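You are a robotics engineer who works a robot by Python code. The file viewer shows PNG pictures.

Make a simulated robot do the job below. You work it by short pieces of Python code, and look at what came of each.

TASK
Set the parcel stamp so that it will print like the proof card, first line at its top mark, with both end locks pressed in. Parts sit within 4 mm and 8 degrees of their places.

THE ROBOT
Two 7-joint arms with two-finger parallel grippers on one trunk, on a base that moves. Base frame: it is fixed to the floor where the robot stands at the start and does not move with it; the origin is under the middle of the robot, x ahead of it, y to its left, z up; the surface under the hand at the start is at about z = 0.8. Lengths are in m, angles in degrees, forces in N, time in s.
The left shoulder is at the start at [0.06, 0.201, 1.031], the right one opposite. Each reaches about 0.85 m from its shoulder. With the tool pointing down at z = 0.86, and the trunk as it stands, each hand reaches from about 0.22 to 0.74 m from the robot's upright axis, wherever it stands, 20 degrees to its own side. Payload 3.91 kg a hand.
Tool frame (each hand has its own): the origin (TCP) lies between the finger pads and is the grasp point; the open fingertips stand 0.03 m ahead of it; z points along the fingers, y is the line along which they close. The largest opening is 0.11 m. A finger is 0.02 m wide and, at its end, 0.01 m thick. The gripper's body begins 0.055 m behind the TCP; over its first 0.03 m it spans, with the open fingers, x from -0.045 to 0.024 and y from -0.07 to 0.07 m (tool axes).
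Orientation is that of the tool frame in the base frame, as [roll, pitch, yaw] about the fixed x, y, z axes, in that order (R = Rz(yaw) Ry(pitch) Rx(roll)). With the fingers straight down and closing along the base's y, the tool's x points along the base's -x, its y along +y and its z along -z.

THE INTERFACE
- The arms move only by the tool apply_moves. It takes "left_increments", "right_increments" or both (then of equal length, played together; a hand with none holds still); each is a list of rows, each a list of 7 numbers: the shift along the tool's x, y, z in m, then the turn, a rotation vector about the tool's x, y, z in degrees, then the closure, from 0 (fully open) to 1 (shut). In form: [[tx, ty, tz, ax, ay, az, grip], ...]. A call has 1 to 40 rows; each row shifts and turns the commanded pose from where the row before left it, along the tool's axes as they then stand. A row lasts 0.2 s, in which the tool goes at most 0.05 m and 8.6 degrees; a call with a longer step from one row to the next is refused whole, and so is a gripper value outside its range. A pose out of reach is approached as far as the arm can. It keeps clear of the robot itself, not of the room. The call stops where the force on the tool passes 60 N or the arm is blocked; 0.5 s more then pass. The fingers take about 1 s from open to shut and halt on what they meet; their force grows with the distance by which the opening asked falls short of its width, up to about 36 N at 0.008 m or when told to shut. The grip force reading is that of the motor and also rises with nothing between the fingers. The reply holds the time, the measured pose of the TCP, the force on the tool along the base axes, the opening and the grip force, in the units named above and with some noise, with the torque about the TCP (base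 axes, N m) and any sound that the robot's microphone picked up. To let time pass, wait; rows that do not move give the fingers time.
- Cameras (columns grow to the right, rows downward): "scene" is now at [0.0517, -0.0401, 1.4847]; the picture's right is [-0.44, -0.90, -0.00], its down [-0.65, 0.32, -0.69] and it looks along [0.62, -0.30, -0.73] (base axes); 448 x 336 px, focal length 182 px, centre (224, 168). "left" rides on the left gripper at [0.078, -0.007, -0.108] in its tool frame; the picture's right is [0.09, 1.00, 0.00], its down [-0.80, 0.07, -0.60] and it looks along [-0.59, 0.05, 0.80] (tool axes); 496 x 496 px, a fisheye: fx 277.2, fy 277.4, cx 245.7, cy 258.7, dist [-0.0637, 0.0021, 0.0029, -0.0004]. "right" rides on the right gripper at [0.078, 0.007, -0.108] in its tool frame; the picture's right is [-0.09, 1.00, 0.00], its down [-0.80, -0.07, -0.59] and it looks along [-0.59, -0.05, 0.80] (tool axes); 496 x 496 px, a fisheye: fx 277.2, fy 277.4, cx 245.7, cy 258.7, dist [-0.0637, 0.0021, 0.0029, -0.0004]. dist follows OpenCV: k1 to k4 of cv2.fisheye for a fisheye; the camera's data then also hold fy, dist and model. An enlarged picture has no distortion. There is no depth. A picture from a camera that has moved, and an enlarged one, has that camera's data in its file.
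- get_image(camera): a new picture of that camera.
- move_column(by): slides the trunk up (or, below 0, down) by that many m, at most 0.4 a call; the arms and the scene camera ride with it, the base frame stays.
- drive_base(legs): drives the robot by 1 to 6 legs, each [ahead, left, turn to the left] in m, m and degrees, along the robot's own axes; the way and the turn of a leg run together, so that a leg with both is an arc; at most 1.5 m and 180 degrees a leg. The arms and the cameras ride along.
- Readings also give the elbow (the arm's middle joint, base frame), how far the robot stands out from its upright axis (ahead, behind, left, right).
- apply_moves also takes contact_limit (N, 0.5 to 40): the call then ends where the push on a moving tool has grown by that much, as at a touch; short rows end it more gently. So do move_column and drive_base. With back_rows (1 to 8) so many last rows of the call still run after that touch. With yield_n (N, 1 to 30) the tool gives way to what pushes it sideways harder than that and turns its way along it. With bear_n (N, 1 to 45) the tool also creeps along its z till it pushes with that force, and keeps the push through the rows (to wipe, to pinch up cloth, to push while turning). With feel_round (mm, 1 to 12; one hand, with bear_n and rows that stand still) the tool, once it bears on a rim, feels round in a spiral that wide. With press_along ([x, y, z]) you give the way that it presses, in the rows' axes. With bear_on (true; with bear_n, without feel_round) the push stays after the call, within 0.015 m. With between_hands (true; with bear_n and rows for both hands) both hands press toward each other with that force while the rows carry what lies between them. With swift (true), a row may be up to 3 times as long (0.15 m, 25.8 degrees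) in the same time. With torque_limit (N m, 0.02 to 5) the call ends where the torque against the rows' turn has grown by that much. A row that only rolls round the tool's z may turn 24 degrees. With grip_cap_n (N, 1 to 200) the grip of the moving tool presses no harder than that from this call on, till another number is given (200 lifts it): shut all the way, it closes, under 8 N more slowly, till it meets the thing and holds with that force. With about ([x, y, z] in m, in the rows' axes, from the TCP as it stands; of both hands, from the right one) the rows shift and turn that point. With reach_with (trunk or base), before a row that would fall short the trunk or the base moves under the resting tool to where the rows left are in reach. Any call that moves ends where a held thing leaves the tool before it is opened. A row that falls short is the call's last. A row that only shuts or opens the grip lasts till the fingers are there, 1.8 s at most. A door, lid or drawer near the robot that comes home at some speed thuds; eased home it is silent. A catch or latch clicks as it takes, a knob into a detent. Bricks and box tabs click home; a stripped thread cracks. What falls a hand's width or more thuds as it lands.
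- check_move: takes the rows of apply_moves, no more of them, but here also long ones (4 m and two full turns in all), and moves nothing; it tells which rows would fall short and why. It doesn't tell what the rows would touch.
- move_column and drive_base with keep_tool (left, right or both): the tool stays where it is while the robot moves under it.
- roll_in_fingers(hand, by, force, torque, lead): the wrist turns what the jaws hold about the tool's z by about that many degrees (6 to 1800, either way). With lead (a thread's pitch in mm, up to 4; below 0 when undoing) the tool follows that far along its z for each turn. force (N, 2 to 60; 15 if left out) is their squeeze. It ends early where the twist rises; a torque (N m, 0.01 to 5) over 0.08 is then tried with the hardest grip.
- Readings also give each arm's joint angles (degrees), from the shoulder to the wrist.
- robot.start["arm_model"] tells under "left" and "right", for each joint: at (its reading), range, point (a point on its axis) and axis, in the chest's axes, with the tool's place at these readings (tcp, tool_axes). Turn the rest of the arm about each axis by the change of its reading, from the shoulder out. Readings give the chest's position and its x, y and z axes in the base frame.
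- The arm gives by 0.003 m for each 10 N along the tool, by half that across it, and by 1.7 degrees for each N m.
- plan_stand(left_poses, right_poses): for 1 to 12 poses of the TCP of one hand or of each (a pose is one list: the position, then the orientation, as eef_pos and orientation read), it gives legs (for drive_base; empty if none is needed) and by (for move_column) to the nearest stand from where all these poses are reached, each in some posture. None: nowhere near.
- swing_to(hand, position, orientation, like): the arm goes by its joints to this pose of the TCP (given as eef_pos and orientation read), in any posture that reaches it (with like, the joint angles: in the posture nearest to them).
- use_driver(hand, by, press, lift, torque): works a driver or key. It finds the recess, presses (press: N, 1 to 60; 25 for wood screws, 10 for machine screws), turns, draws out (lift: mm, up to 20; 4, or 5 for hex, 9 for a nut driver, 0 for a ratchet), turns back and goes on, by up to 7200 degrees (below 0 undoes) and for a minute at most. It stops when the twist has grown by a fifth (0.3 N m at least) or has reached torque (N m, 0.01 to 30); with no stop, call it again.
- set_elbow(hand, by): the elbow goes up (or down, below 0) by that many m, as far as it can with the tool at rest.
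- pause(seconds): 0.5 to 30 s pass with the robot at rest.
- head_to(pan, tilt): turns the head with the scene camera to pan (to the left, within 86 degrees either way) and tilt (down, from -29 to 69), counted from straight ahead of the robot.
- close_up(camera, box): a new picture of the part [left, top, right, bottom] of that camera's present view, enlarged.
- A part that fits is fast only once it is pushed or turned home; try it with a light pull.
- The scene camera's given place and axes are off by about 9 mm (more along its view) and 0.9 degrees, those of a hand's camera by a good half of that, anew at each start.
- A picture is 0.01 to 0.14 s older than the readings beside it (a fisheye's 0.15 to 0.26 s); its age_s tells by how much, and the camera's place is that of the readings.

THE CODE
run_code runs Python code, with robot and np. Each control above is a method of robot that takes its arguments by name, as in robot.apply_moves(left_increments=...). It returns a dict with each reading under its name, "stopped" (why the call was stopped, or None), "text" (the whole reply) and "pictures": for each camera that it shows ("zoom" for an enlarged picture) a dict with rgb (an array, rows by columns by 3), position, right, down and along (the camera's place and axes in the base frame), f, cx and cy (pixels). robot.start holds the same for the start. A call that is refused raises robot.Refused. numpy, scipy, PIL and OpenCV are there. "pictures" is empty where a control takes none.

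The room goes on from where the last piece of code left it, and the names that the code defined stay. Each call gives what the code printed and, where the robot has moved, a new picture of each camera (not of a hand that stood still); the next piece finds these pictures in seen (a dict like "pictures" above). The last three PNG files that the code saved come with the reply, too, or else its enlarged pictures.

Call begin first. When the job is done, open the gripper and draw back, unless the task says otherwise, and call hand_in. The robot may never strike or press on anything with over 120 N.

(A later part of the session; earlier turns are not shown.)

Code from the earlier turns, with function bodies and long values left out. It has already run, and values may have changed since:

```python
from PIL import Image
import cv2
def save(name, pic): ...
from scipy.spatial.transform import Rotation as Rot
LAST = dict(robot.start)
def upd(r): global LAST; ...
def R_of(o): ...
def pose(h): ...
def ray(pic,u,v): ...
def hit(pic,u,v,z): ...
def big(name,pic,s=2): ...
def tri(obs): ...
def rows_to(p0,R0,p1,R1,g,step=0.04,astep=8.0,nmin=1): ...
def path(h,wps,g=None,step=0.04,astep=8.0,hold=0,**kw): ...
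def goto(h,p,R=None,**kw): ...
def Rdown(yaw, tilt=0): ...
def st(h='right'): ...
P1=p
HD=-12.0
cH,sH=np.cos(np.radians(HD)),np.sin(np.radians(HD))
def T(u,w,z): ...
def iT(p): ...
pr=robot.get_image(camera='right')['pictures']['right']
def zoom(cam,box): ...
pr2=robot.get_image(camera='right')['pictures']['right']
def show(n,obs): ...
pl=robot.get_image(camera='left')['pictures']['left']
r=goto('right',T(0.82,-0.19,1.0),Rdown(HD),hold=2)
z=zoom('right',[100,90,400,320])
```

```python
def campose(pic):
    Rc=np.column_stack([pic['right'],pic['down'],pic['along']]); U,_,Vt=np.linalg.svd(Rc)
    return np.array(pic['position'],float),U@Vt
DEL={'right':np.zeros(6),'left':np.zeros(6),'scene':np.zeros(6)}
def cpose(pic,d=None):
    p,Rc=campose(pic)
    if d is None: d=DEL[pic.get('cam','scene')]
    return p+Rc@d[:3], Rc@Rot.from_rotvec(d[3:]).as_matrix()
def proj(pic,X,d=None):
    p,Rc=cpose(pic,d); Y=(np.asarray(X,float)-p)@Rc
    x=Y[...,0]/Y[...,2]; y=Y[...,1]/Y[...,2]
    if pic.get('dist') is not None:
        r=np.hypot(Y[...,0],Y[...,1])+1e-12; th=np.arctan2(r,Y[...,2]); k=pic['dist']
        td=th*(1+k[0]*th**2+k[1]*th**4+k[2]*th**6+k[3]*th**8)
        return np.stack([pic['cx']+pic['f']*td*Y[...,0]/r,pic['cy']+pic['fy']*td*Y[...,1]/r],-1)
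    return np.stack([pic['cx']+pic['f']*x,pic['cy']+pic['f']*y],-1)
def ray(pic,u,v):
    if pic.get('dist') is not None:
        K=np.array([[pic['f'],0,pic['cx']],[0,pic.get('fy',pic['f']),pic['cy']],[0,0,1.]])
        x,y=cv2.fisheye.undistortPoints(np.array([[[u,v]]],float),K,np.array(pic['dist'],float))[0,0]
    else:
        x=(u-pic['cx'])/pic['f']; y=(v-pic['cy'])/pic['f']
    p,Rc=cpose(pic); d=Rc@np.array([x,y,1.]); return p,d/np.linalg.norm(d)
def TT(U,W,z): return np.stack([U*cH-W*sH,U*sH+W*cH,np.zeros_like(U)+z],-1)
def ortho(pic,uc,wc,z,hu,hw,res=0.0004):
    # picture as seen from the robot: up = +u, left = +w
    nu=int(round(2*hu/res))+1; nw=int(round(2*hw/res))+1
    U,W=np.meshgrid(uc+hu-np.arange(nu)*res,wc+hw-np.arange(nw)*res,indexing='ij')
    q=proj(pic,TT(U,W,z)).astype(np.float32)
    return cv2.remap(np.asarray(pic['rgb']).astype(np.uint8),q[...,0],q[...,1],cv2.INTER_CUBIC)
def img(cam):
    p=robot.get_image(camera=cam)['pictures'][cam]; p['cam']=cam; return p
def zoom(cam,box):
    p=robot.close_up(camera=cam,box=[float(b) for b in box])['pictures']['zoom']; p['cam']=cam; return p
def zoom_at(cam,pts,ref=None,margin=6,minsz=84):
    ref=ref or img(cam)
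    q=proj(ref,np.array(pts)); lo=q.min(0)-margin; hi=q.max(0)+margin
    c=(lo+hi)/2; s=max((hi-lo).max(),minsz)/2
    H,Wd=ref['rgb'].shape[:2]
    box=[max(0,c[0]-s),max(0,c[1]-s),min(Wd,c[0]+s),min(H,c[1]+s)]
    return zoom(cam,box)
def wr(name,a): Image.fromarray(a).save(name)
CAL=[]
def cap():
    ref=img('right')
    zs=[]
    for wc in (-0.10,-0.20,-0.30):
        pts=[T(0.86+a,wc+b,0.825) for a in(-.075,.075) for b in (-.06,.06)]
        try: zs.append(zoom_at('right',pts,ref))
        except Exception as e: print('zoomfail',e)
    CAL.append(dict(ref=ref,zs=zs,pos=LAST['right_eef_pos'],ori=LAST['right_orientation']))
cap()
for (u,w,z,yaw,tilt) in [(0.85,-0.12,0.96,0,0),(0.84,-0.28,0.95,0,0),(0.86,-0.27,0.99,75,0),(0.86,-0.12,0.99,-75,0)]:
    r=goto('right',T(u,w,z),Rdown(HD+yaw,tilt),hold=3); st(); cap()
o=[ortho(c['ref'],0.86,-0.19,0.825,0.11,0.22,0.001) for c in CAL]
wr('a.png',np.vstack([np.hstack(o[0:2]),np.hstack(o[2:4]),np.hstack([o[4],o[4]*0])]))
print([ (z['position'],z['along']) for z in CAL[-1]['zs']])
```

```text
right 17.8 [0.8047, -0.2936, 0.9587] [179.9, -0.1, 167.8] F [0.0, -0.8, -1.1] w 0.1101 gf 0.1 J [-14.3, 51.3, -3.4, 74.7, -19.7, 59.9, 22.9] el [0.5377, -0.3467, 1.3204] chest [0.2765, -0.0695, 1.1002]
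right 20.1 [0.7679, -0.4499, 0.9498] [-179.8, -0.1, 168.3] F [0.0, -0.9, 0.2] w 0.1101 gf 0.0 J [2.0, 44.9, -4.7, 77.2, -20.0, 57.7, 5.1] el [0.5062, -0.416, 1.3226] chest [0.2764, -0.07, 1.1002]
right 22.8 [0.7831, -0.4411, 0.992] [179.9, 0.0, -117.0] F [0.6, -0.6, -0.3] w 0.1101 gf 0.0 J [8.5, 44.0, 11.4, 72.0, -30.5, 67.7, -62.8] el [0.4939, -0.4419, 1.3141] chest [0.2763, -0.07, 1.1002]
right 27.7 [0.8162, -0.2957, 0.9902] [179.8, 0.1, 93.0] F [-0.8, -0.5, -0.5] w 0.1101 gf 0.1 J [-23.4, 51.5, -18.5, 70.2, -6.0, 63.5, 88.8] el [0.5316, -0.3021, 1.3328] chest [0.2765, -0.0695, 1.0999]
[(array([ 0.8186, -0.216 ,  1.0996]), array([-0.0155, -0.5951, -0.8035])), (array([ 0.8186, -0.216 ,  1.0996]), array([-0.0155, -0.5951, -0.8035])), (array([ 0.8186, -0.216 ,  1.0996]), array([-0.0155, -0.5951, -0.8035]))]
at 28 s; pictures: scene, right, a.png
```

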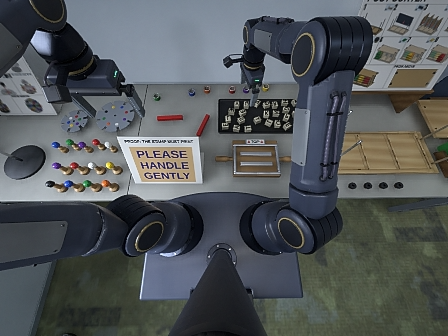

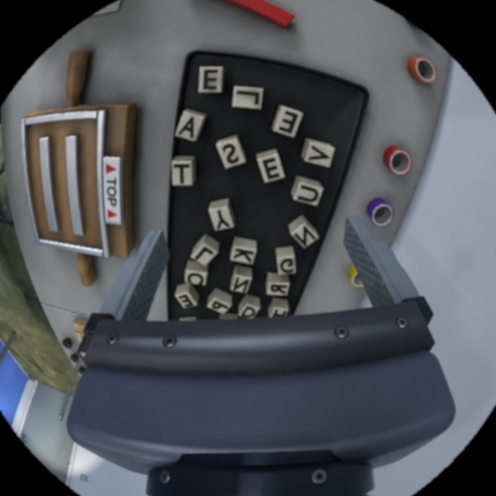

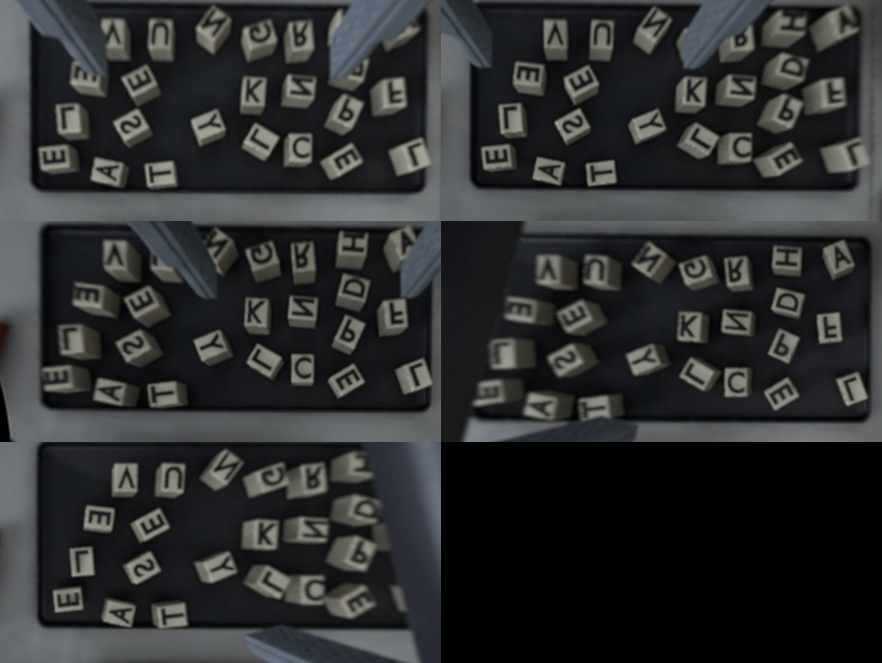

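```python
from scipy.optimize import least_squares
man={0:dict(E1=(52,160),A1=(107,172),T=(160,175),L1=(66,119),S=(130,127),E3=(141,82),U=(160,35),N1=(213,26),G=(260,36),R=(300,36),K=(253,93),N2=(301,89),Y=(209,126),L2=(262,141),C=(299,148),E4=(347,162),P=(347,112),F=(394,95),L3=(414,157)),
1:dict(E1=(495,158),A1=(548,171),T=(600,172),S=(573,125),Y=(648,126),C=(740,148),K=(692,92),U=(601,35),E4=(785,160),V=(556,35),E2=(527,74),D=(792,66),H=(792,23),A2=(843,22)),
2:dict(E1=(57,380),T=(162,395),S=(134,347),Y=(211,347),C=(302,369),K=(257,314),E4=(347,381),L3=(415,377),F=(397,315),D=(353,290),H=(352,245),V=(116,255),E2=(88,295)),
3:dict(Y=(643,360),C=(737,382),K=(688,326),E4=(781,394),L3=(851,389),F=(829,327),D=(787,302),H=(786,257),A2=(838,257),S=(565,360),U=(597,270),P=(783,346),N2=(737,322),R=(736,271),G=(695,270),N1=(648,260),L2=(696,374)),
4:dict(E1=(68,600),A1=(120,613),T=(173,614),S=(143,568),Y=(222,568),K=(266,534),U=(171,478),C=(313,590),N1=(225,467),V=(125,477),E2=(98,517),E3=(151,524),L1=(81,561))}
off={0:(0,0),1:(441,0),2:(0,221),3:(441,221),4:(0,442)}
OBS=[]
for i,dct in man.items():
    for n,(c,r_) in dct.items():
        X=T(0.97-(r_-off[i][1])*0.001,0.03-(c-off[i][0])*0.001,0.825)
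        OBS.append((CAL[i]['ref'],n,proj(CAL[i]['ref'],X,np.zeros(6))))
def ba(OBS,names,zfix=None,prior=1.0,sig=0.0005,d0=None,verbose=True):
    idx={n:i for i,n in enumerate(names)}
    X0=np.zeros((len(names),2))
    for pic,n,q in OBS: X0[idx[n]]=hit(pic,q[0],q[1],0.82)[:2]
    def res(x):
        d=x[:6]; z=x[6] if zfix is None else zfix; P=x[7:].reshape(-1,2); out=[]
        for pic,n,q in OBS:
            X=np.array([*P[idx[n]],z]); dist=np.linalg.norm(X-pic['position'])
            out+=list((proj(pic,X,d)-q)/pic['f']*dist/sig)
        out+=list(prior*d[:3]/0.004)+list(prior*d[3:]/0.007)+[(x[6]-0.82)/1]
        return np.array(out)
    s=least_squares(res,np.r_[DEL['right'],0.82,X0.ravel()],loss='soft_l1',x_scale=0.001)
    e=res(s.x)[:-7].reshape(-1,2)*sig*1000
    if verbose: print('d',s.x[:3]*1000,np.degrees(s.x[3:6]),'z',s.x[6],'rms mm',np.sqrt((e**2).mean()),'med',np.median(np.abs(e)))
    return s.x[:6],s.x[6],{n:s.x[7:].reshape(-1,2)[idx[n]] for n in names},e
NAMES=sorted({n for _,n,_ in OBS}); print(len(NAMES))
d,ZT,PP,e=ba(OBS,NAMES,sig=0.001)
DEL['right']=d
o=[ortho(c['ref'],0.87,-0.19,ZT,0.11,0.22,0.001) for c in CAL]
wr('a.png',np.vstack([np.hstack(o[0:2]),np.hstack(o[2:4]),np.hstack([o[4],np.median(o,0).astype(np.uint8)])]))
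```

```text
24
d [ -5.6592   0.8961 -17.2292] [ 0.2385 -0.2605  0.2398] z 0.8351243499186408 rms mm 0.8011409986911155 med 0.46646605164017285
at 28 s; pictures: a.png
```

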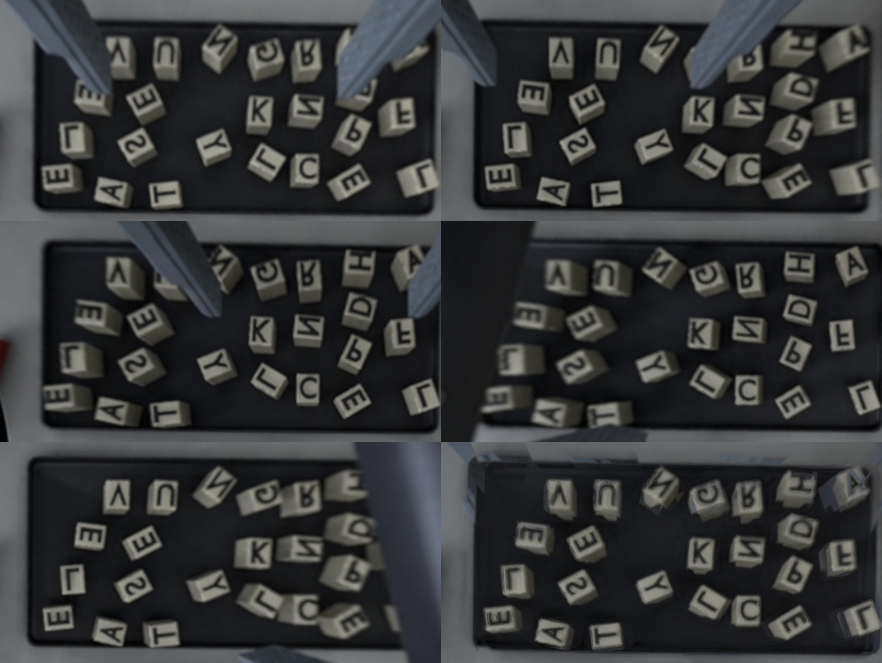

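```python
def settle(h,p,R,tol=0.0007,n=2,**kw):
    for i in range(n):
        q,Rq=pose(h)
        if np.linalg.norm(q-p)<tol and np.degrees(Rot.from_matrix(Rq.T@R).magnitude())<0.35: break
        goto(h,p,R,hold=1,**kw)
for (u,w,z,yaw,tilt) in [(0.86,-0.17,0.96,-85,30),(0.79,-0.19,0.96,0,25),(0.82,-0.19,0.93,0,-12),(0.85,-0.27,0.95,85,30)]:
    r=goto('right',T(u,w,z),Rdown(HD+yaw,tilt),hold=3); print(T(u,w,z)); st(); cap()
def gray(a): return a.astype(np.float32).mean(2)
def inview(pic,X,m=0):
    q=proj(pic,X); H,W=pic['rgb'].shape[:2]
    return np.all((q[...,0]>m)&(q[...,0]<W-1-m)&(q[...,1]>m)&(q[...,1]<H-1-m))
def bestpic(c,X,hw=0.02):
    pts=np.array([X+[a,b,0] for a in(-hw,hw) for b in(-hw,hw)])
    zs=[z for z in c['zs'] if inview(z,pts)]
    if zs: return max(zs,key=lambda z:z['f'])
    return c['ref'] if inview(c['ref'],pts) else None
def subpix(m):
    _,mx,_,(c,r_)=cv2.minMaxLoc(m); dc=dr=0
    if 0<c<m.shape[1]-1: dc=0.5*(m[r_,c-1]-m[r_,c+1])/(m[r_,c-1]-2*m[r_,c]+m[r_,c+1])
    if 0<r_<m.shape[0]-1: dr=0.5*(m[r_-1,c]-m[r_+1,c])/(m[r_-1,c]-2*m[r_,c]+m[r_+1,c])
    return mx,c+dc,r_+dr
def match_all(PP,ZT,srch=0.012):
    OBS=[];res=0.00025;ht=0.009
    for n in NAMES:
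        X=np.array([*PP[n],ZT]); u,w,_=iT(X)
        i0=4 if w>-0.2 else 3
        p0=bestpic(CAL[i0],X); t=gray(ortho(p0,u,w,ZT,ht,ht,res))
        for i,c in enumerate(CAL):
            p=bestpic(c,X)
            if p is None: continue
            s=gray(ortho(p,u,w,ZT,ht+srch,ht+srch,res))
            mx,cc,rr=subpix(cv2.matchTemplate(s,t,cv2.TM_CCOEFF_NORMED))
            if mx>0.85:
                p=dict(p); p['view']=i
                OBS.append((p,n,proj(p,T(u+srch-rr*res,w+srch-cc*res,ZT))))
    return OBS
for it in range(2):
    OBS=match_all(PP,ZT); print(len(OBS))
    d,ZT,PP,e=ba(OBS,NAMES,prior=0.3); DEL['right']=d
vi=np.array([o[0]['view'] for o in OBS])
for i in range(len(CAL)): print(i,(vi==i).sum(),e[vi==i].mean(0),e[vi==i].std(0))
```

```text
[ 0.8059 -0.3451  0.96  ]
right 29.2 [0.8064, -0.3461, 0.9593] [179.8, -30.0, 83.3] F [-0.5, 0.3, -0.7] w 0.1101 gf 0.0 J [1.6, 50.3, -5.5, 70.7, 15.5, 63.3, 72.3] el [0.5272, -0.4136, 1.2996] chest [0.2765, -0.0699, 1.0999]
[ 0.7332 -0.3501  0.96  ]
right 32.1 [0.7325, -0.3511, 0.9603] [-179.8, -25.1, 167.7] F [-1.1, 0.3, 0.1] w 0.1101 gf 0.1 J [-3.9, 53.0, 0.4, 69.3, -16.7, 85.5, 14.2] el [0.5423, -0.3861, 1.2969] chest [0.2765, -0.0698, 1.0999]
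[ 0.7626 -0.3563  0.93  ]
right 33.8 [0.7629, -0.3544, 0.9306] [-179.9, 11.6, 167.7] F [0.7, 0.4, 0.1] w 0.1101 gf 0.0 J [-8.8, 42.0, -5.9, 95.8, -29.8, 35.3, 26.3] el [0.4971, -0.3779, 1.3466] chest [0.2763, -0.0697, 1.0999]
[ 0.7753 -0.4408  0.95  ]
right 36.9 [0.7763, -0.4409, 0.9495] [-179.8, -29.8, -106.9] F [-0.8, -0.2, 0.2] w 0.1101 gf 0.1 J [-4.7, 53.3, 1.9, 74.6, -53.8, 72.9, -52.2] el [0.5461, -0.3836, 1.2959] chest [0.2765, -0.0698, 1.1007]
162
d [-4.4437 -3.8722 -7.9382] [ 0.6248 -0.4073 -0.0596] z 0.8249146818574755 rms mm 0.9108654034627577 med 0.41193136276257614
158
d [-4.3995 -3.8979 -7.8689] [ 0.6217 -0.415  -0.051 ] z 0.8247990490467095 rms mm 0.9149881707317482 med 0.40388905599907177
0 20 [-0.3528  0.5062] [0.5154 0.3382]
1 22 [ 0.6291 -0.0278] [0.2838 0.2459]
2 22 [ 0.4725 -0.5068] [0.2802 0.3445]
3 22 [-2.8317 -0.4388] [0.3453 0.2186]
4 20 [-0.6948  0.4114] [0.3637 0.274 ]
5 12 [-0.1102  0.2924] [0.3866 0.4518]
6 7 [-0.0733 -0.2538] [0.1917 0.3423]
7 20 [0.4866 0.2943] [0.3982 0.3146]
8 13 [ 0.2054 -0.0332] [0.2893 0.257 ]
at 37 s; pictures: scene, right, 073_zoom.png, 074_zoom.png, 075_zoom.png
```

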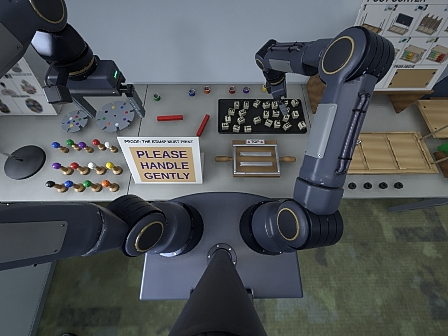

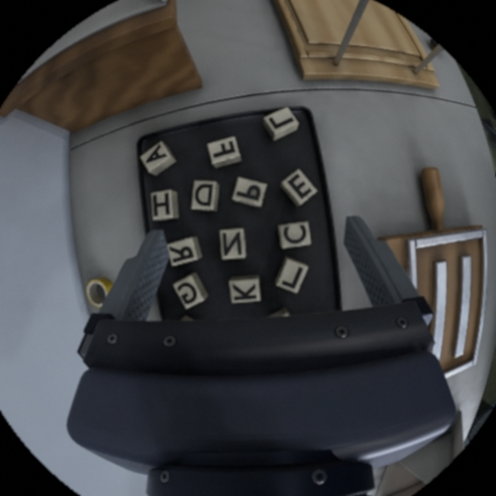

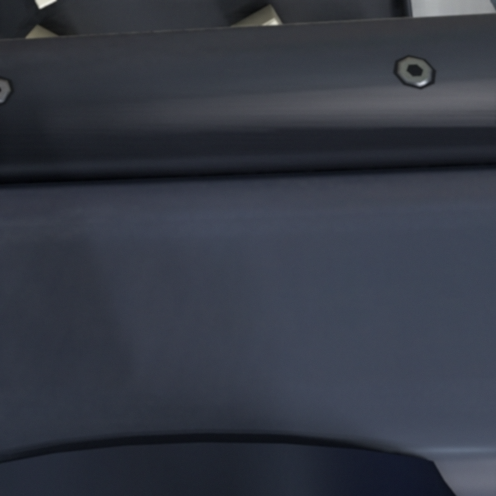

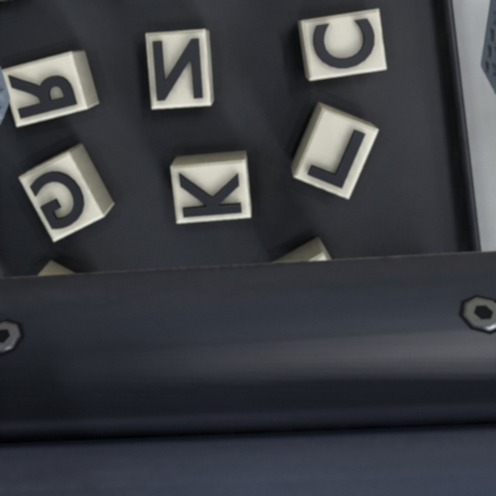

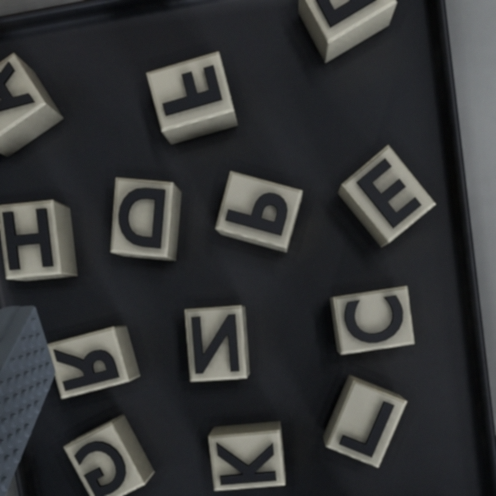

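```python
ms=[];rs=[]
for c in CAL:
    p,Rc=campose(c['ref']); Rt=R_of(c['ori']); ms.append(Rt.T@(p-np.array(c['pos']))); rs.append(Rt.T@Rc)
MP=np.mean(ms,0); MR=Rot.from_matrix(rs).mean().as_matrix()
print(np.array(ms)*1000, MR, np.degrees((Rot.from_matrix(rs)*Rot.from_matrix(MR).inv()).as_rotvec()))
def toolpose(pic):
    p,Rc=campose(pic); Rt=Rc@MR.T; return p-Rt@MP,Rt
print('cam offset in tool axes',MR@DEL['right'][:3]*1000)
r=goto('right',T(0.70,-0.17,1.0),Rdown(HD+85),g=0.7); 
r=goto('right',T(0.635,-0.17,0.96),Rdown(HD+90),hold=3); st()
ref=img('right'); tp,Rt=toolpose(ref); wd=LAST['right_gripper_width']
pts=np.array([tp+Rt@np.array([x,s*(wd/2+t),0.03]) for x in(-.01,.01) for s in(-1,1) for t in(0,.01)]+[tp+Rt@np.array([x,s*(wd/2),0.0]) for x in(-.01,.01) for s in(-1,1)])
z=zoom_at('right',pts,ref,margin=12)
def draw(pic,pts,s=2,col=(255,0,0),base=None):
    a=base if base is not None else cv2.resize(np.asarray(pic['rgb']).astype(np.uint8),None,fx=s,fy=s,interpolation=cv2.INTER_CUBIC)
    for q in proj(pic,pts): cv2.circle(a,(int(round((q[0]+.5)*s-.5)),int(round((q[1]+.5)*s-.5))),3,col,-1)
    return a
wr('a.png',draw(z,pts)); big('b.png',ref)
```

```text
[[  79.7639    7.6569 -109.4659]
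 [  77.795     8.4784 -109.3498]
 [  78.3486    6.2095 -108.1858]
 [  76.4955    8.6886 -109.185 ]
 [  79.2741    6.9502 -109.5149]
 [  79.5457    6.6395 -108.8971]
 [  78.0448    7.8492 -109.5652]
 [  78.8311    7.0297 -107.3561]
 [  77.0189    7.5542 -108.8394]] [[-0.0886 -0.8008 -0.5923]
 [ 0.9961 -0.0716 -0.0522]
 [-0.0006 -0.5946  0.804 ]] [[-0.0357  0.0554  0.1474]
 [ 0.2282  0.026   0.0763]
 [ 0.0457 -0.0468  0.1514]
 [-0.0692  0.0799 -0.0847]
 [-0.1544  0.018  -0.0592]
 [-0.0168  0.0381 -0.0922]
 [-0.0191  0.0457 -0.0506]
 [-0.0231 -0.1496 -0.0982]
 [ 0.0443 -0.0665  0.0099]]
cam offset in tool axes [ 8.172  -3.6923 -4.0067]
right 39.5 [0.5855, -0.2973, 0.9569] [-180.0, -0.1, -101.9] F [-0.5, 0.8, 0.3] w 0.033 gf 0.1 J [0.1, 24.1, 14.4, 125.1, -38.7, 43.3, -45.6] el [0.4056, -0.4108, 1.391] chest [0.2755, -0.0701, 1.1007]
at 40 s; pictures: scene, right, a.png, b.png
```

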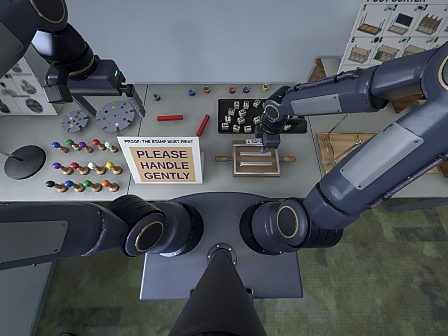

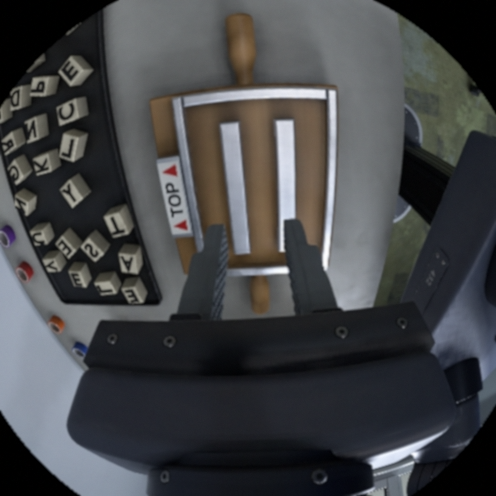

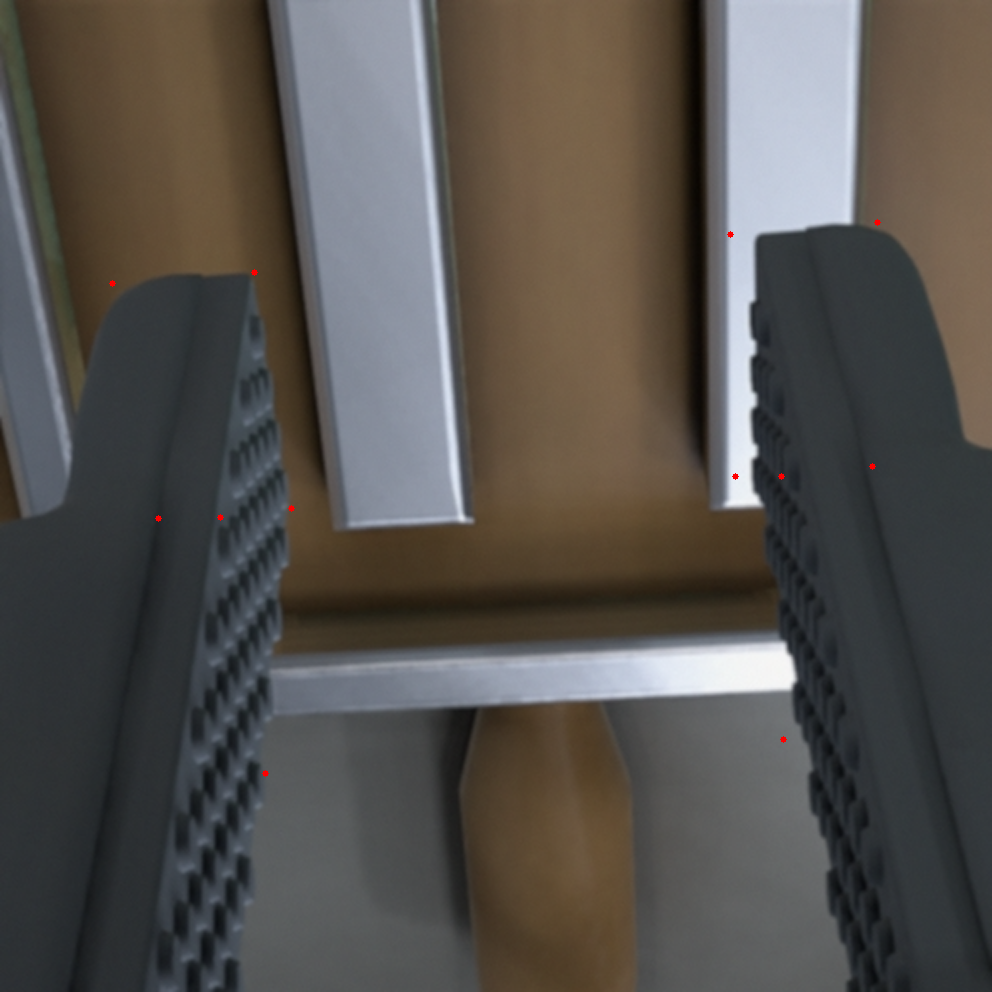

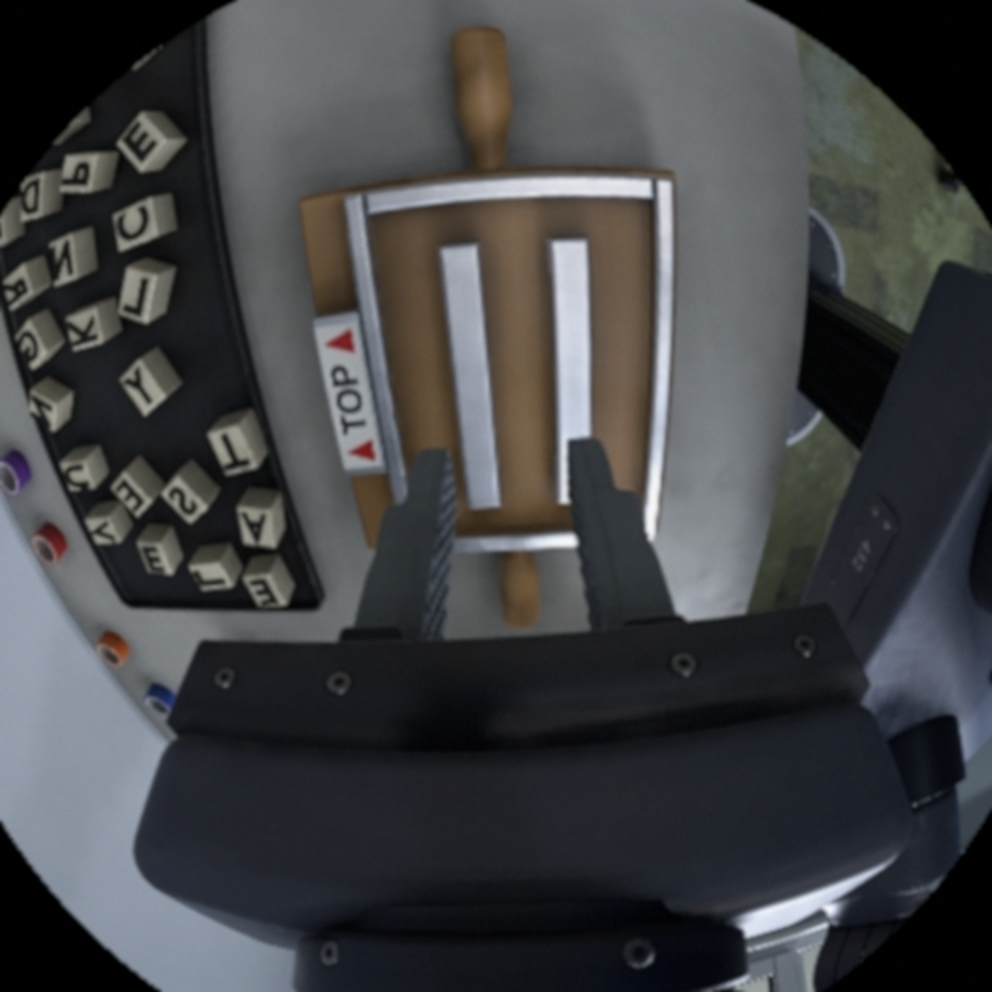

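```python
FING=[(z,(252,275),(757,237),wd)]
SV=[]
def caps(pts_list):
    upd(robot.pause(seconds=0.6))
    ref=img('right'); zs=[zoom_at('right',pts,ref) for pts in pts_list]
    return dict(ref=ref,zs=zs,pos=LAST['right_eef_pos'],ori=LAST['right_orientation'])
SP=[[T(0.64+a,wc+b,0.84) for a in(-.085,.085) for b in (-.06,.06)] for wc in(-0.115,-0.21)]
SV.append(caps(SP))
for (u,w,z_,yaw,tilt) in [(0.635,-0.16,0.96,90,30),(0.60,-0.16,0.97,0,0),(0.64,-0.16,0.96,0,30),(0.635,-0.16,0.96,-90,0)]:
    r=goto('right',T(u,w,z_),Rdown(HD+yaw,tilt),g=0,hold=2); SV.append(caps(SP)); print(T(u,w,z_)); st()
o=[ortho(c['ref'],0.64,-0.16,0.84,0.1,0.12,0.0006) for c in SV]
wr('a.png',np.vstack([np.hstack(o[0:3]),np.hstack(o[3:5]+[np.median(o,0).astype(np.uint8)])]))
```

```text
[ 0.5879 -0.2885  0.96  ]
right 42.0 [0.586, -0.2902, 0.962] [179.9, -29.9, -101.9] F [0.1, 0.4, 0.3] w 0.1102 gf 0.0 J [-21.0, 37.4, 9.3, 119.0, -52.4, 67.9, -19.9] el [0.4748, -0.3427, 1.3773] chest [0.2757, -0.0698, 1.1003]
[ 0.5536 -0.2813  0.97  ]
right 45.5 [0.5545, -0.2806, 0.9698] [179.8, 0.0, 167.9] F [-0.1, 0.2, 0.8] w 0.1102 gf 0.1 J [-17.8, 18.7, -1.5, 130.5, -29.6, 40.5, 40.6] el [0.3738, -0.3787, 1.414] chest [0.2754, -0.07, 1.1003]
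[ 0.5927 -0.2896  0.96  ]
right 47.5 [0.5923, -0.2898, 0.9595] [-180.0, -30.2, 168.1] F [0.8, 0.2, -0.5] w 0.1102 gf 0.1 J [-8.1, 38.9, 1.1, 103.4, -13.7, 72.1, 22.8] el [0.4831, -0.3834, 1.3587] chest [0.2758, -0.07, 1.1003]
[ 0.5879 -0.2885  0.96  ]
right 50.9 [0.5886, -0.2884, 0.9605] [179.7, 0.4, 78.0] F [0.3, -0.7, -0.2] w 0.1102 gf 0.0 J [-37.1, 26.0, -27.0, 124.7, -14.2, 36.7, 113.5] el [0.403, -0.3247, 1.4191] chest [0.2755, -0.0699, 1.1003]
at 51 s; pictures: scene, right, a.png
```

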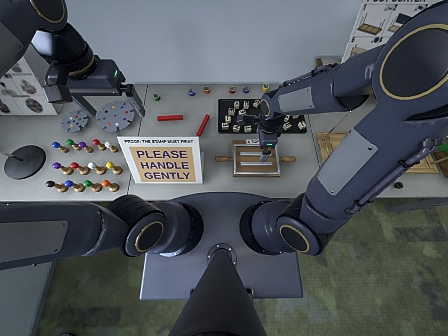

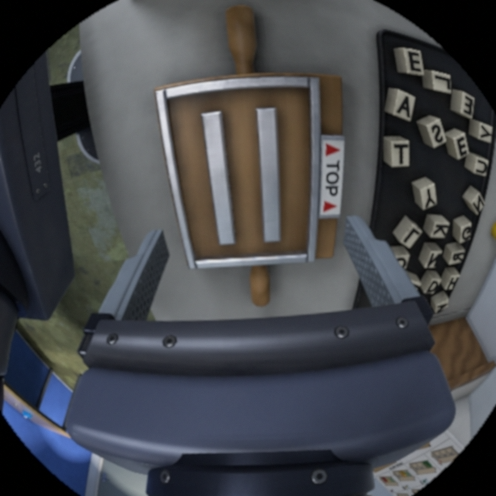

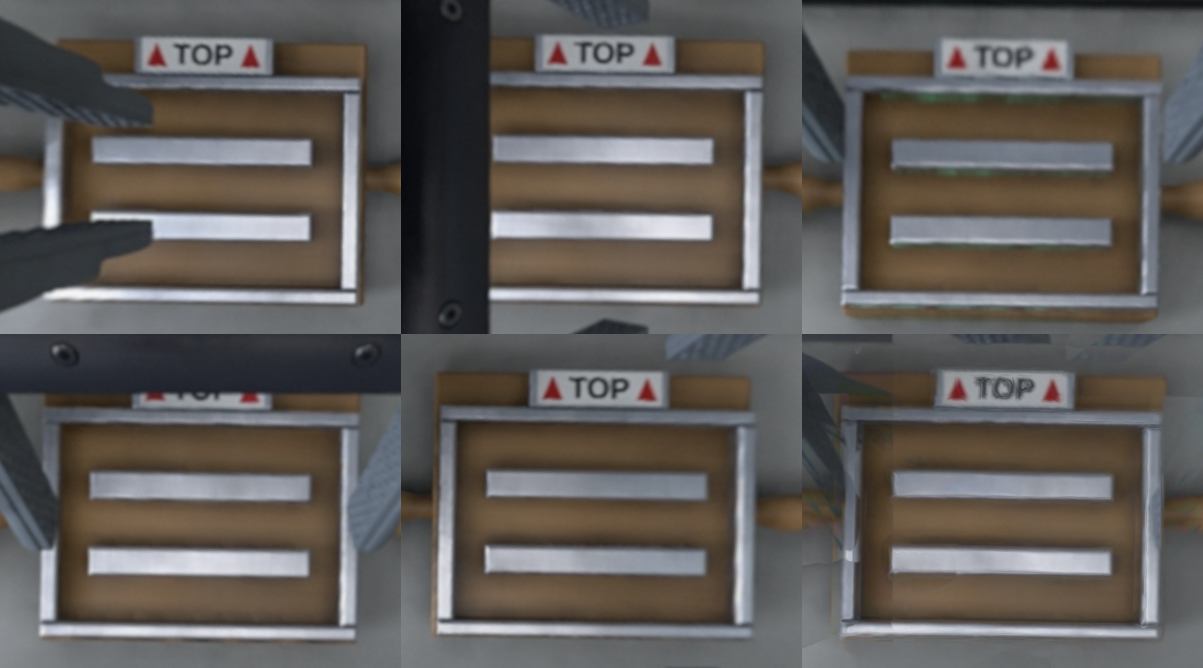

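```python
def ortho_c(c,uc,wc,z,hu,hw,res=0.0004):
    nu=int(round(2*hu/res))+1; nw=int(round(2*hw/res))+1
    U,W=np.meshgrid(uc+hu-np.arange(nu)*res,wc+hw-np.arange(nw)*res,indexing='ij'); X=TT(U,W,z)
    out=None
    for pic in [c['ref']]+sorted(c['zs'],key=lambda z:z['f']):
        q=proj(pic,X).astype(np.float32); H,Wd=pic['rgb'].shape[:2]
        a=cv2.remap(np.asarray(pic['rgb']).astype(np.uint8),q[...,0],q[...,1],cv2.INTER_CUBIC)
        m=(q[...,0]>1)&(q[...,0]<Wd-2)&(q[...,1]>1)&(q[...,1]<H-2)
        if out is None: out=a
        else: out[m]=a[m]
    return out
wr('a.png',ortho_c(SV[4],0.645,-0.16,0.843,0.09,0.11,0.0002))
wr('b.png',ortho_c(SV[1],0.645,-0.16,0.843,0.09,0.11,0.0002))
wr('c.png',ortho_c(CAL[8],0.87,-0.305,0.823,0.1,0.11,0.0002))
```

```text
at 51 s; pictures: a.png, b.png, c.png
```

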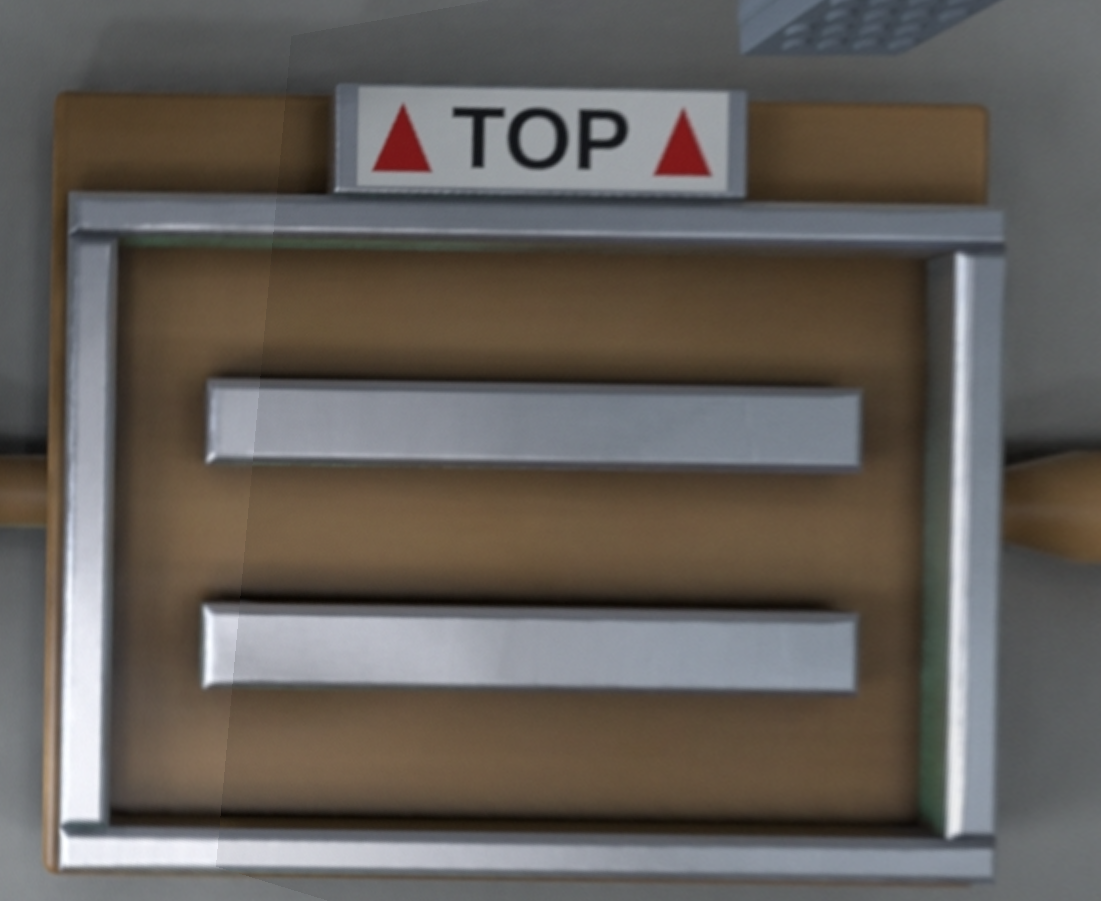

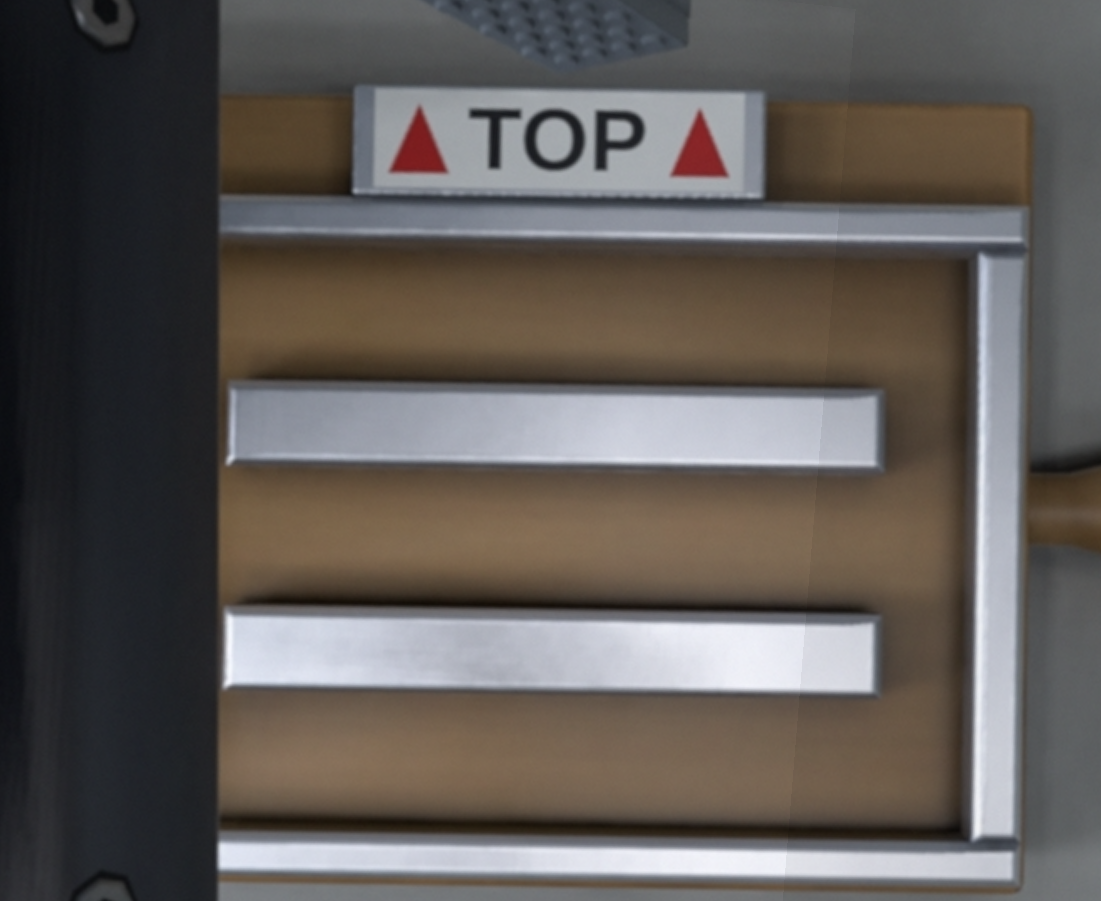

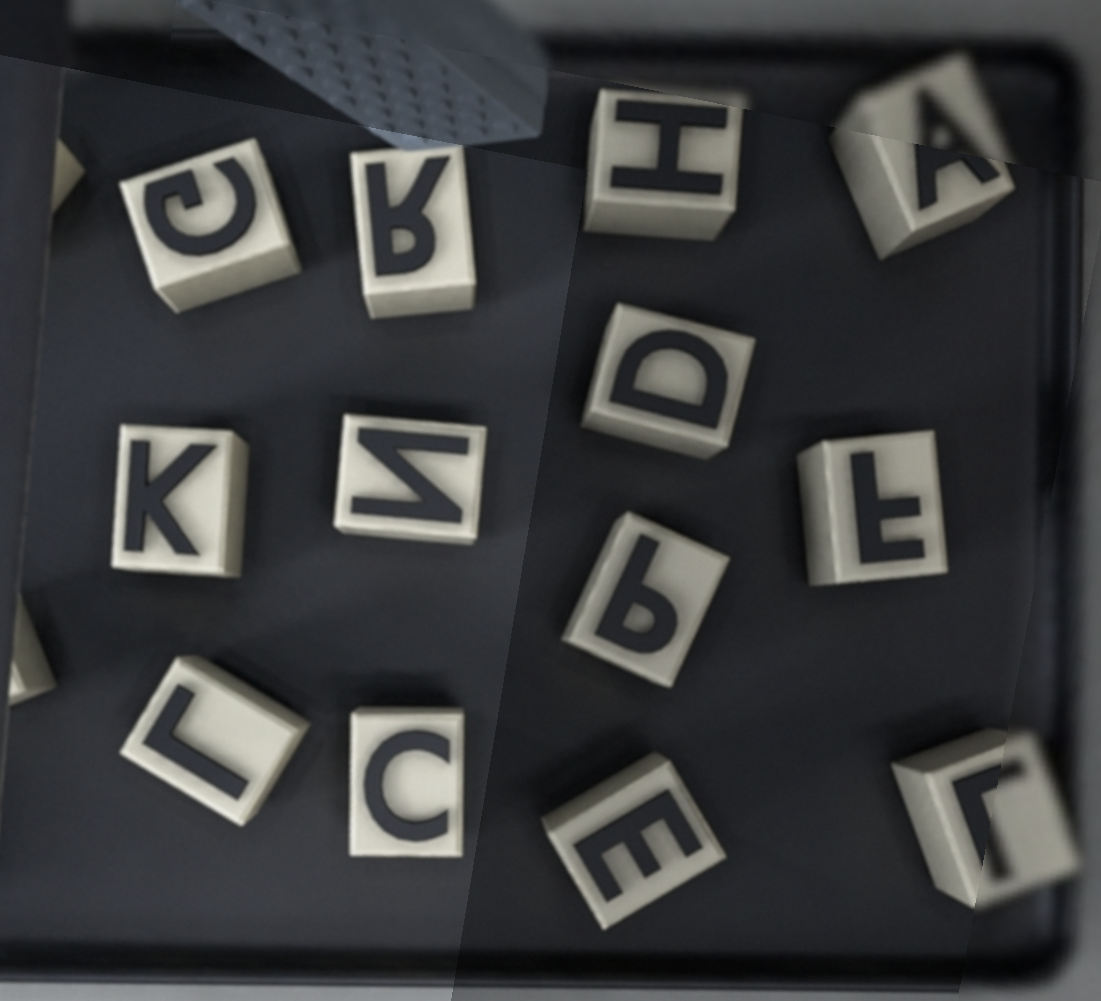

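```python
# stamp features by template matching
zs0=0.835
wr('a.png',np.vstack([np.hstack([ortho_c(SV[i],0.645,-0.16,zs0,0.09,0.11,0.0004) for i in ii]) for ii in((0,1),(2,4))]))
o4=SV[4]
def px2uw(c,r_,uc,wc,hu,hw,res): return uc+hu-r_*res, wc+hw-c*res
feat=dict(tL=(402,145),tR=(683,150),tO=(540,140),d1L=(212,422),d1R=(858,430),d2L=(207,646),d2R=(854,653))
SO=[];SX={}
for n,(c,r_) in feat.items():
    u,w=px2uw(c,r_,0.645,-0.16,0.09,0.11,0.0002)
    X=hit(o4['ref'],*proj(o4['ref'],T(u,w,0.843)),zs0); u,w,_=iT(X); SX[n]=X
    res=0.00025;hu=0.008 if n[0]=='t' else 0.013;hw=0.008;srch=0.007
    def feats(a):
        a=a.astype(np.float32)
        return (a[...,2]-a[...,0]) if n[0]=='d' else a[...,1].copy()
    t=feats(ortho_c(o4,u,w,zs0,hu,hw,res))
    for i,cc_ in enumerate(SV):
        s=feats(ortho_c(cc_,u,w,zs0,hu+srch,hw+srch,res))
        mx,cc,rr=subpix(cv2.matchTemplate(s,t,cv2.TM_CCOEFF_NORMED))
        print(n,i,round(mx,2),round((srch-rr*res)*1000,1),round((srch-cc*res)*1000,1),end=' | ')
        if mx>0.88:
            p=dict(cc_['ref']); p['view']=100+i
            SO.append((p,n,proj(p,T(u+srch-rr*res,w+srch-cc*res,zs0))))
    print()
```

```text
tL 0 0.99 -1.1 1.8 | tL 1 1.0 -0.3 0.1 | tL 2 0.99 1.0 0.7 | tL 3 0.42 -0.5 0.5 | tL 4 1.0 0.0 -0.0 | 
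tR 0 1.0 -1.0 2.3 | tR 1 1.0 -0.2 0.2 | tR 2 1.0 1.0 0.9 | tR 3 0.41 -0.6 0.7 | tR 4 1.0 0.0 0.0 | 
tO 0 0.99 -1.1 2.1 | tO 1 1.0 -0.3 0.2 | tO 2 0.99 0.9 0.8 | tO 3 0.39 -0.7 0.6 | tO 4 1.0 -0.0 0.0 | 
d1L 0 0.98 -0.9 0.1 | d1L 1 0.75 -0.2 -4.9 | d1L 2 0.96 -0.1 -0.4 | d1L 3 0.99 -0.7 -0.3 | d1L 4 1.0 -0.0 -0.0 | 
d1R 0 0.98 -0.8 1.0 | d1R 1 0.99 -0.1 -0.9 | d1R 2 0.96 -0.1 0.2 | d1R 3 0.99 -0.5 -0.0 | d1R 4 1.0 -0.0 0.0 | 
d2L 0 0.5 -0.8 -1.1 | d2L 1 0.74 -0.4 -4.3 | d2L 2 0.96 -0.9 -0.8 | d2L 3 0.99 -0.6 -0.7 | d2L 4 1.0 -0.0 -0.0 | 
d2R 0 0.98 -0.5 0.7 | d2R 1 0.98 -0.0 -1.3 | d2R 2 0.97 -0.4 -0.2 | d2R 3 0.99 -0.3 -0.2 | d2R 4 1.0 -0.0 0.0 |
at 51 s; pictures: a.png
```

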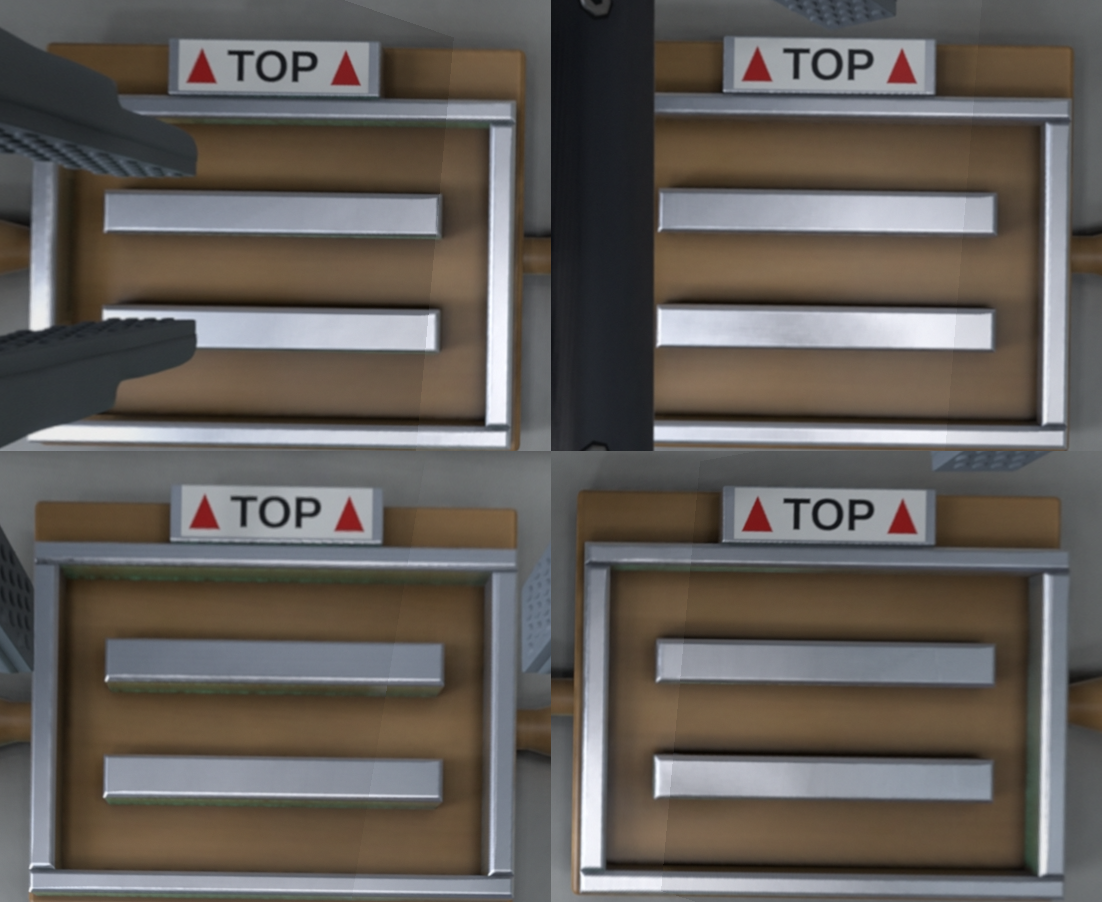

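```python
def tipzooms():
    ref=img('right'); tp,Rt=toolpose(ref); wd=LAST['right_gripper_width']; out=[]
    for s in(-1,1):
        pts=np.array([tp+Rt@np.array([x,s*(wd/2+t),0.03]) for x in(-.01,.01) for t in(0,.01)])
        z=zoom_at('right',pts,ref,margin=12); out.append((z,draw(z,pts,1)))
    return out,wd
fo,wo=tipzooms()
r=goto('right',T(0.635,-0.16,0.95),Rdown(HD-90),g=1.0,hold=8); st(); upd(robot.pause(seconds=0.6))
fc,wc_=tipzooms()
wr('a.png',np.vstack([np.hstack([f[1] for f in fo]),np.hstack([f[1] for f in fc])])); print(wo,wc_)
```

```text
right 52.8 [0.5873, -0.2875, 0.9511] [-179.8, 0.0, 78.1] F [1.2, -0.9, 0.5] w 0.0 gf 24.4 J [-35.8, 27.7, -26.5, 125.0, -13.4, 34.8, 112.6] el [0.4125, -0.3213, 1.4102] chest [0.2756, -0.0699, 1.1003]
0.1102 0.0
at 53 s; pictures: scene, right, a.png
```

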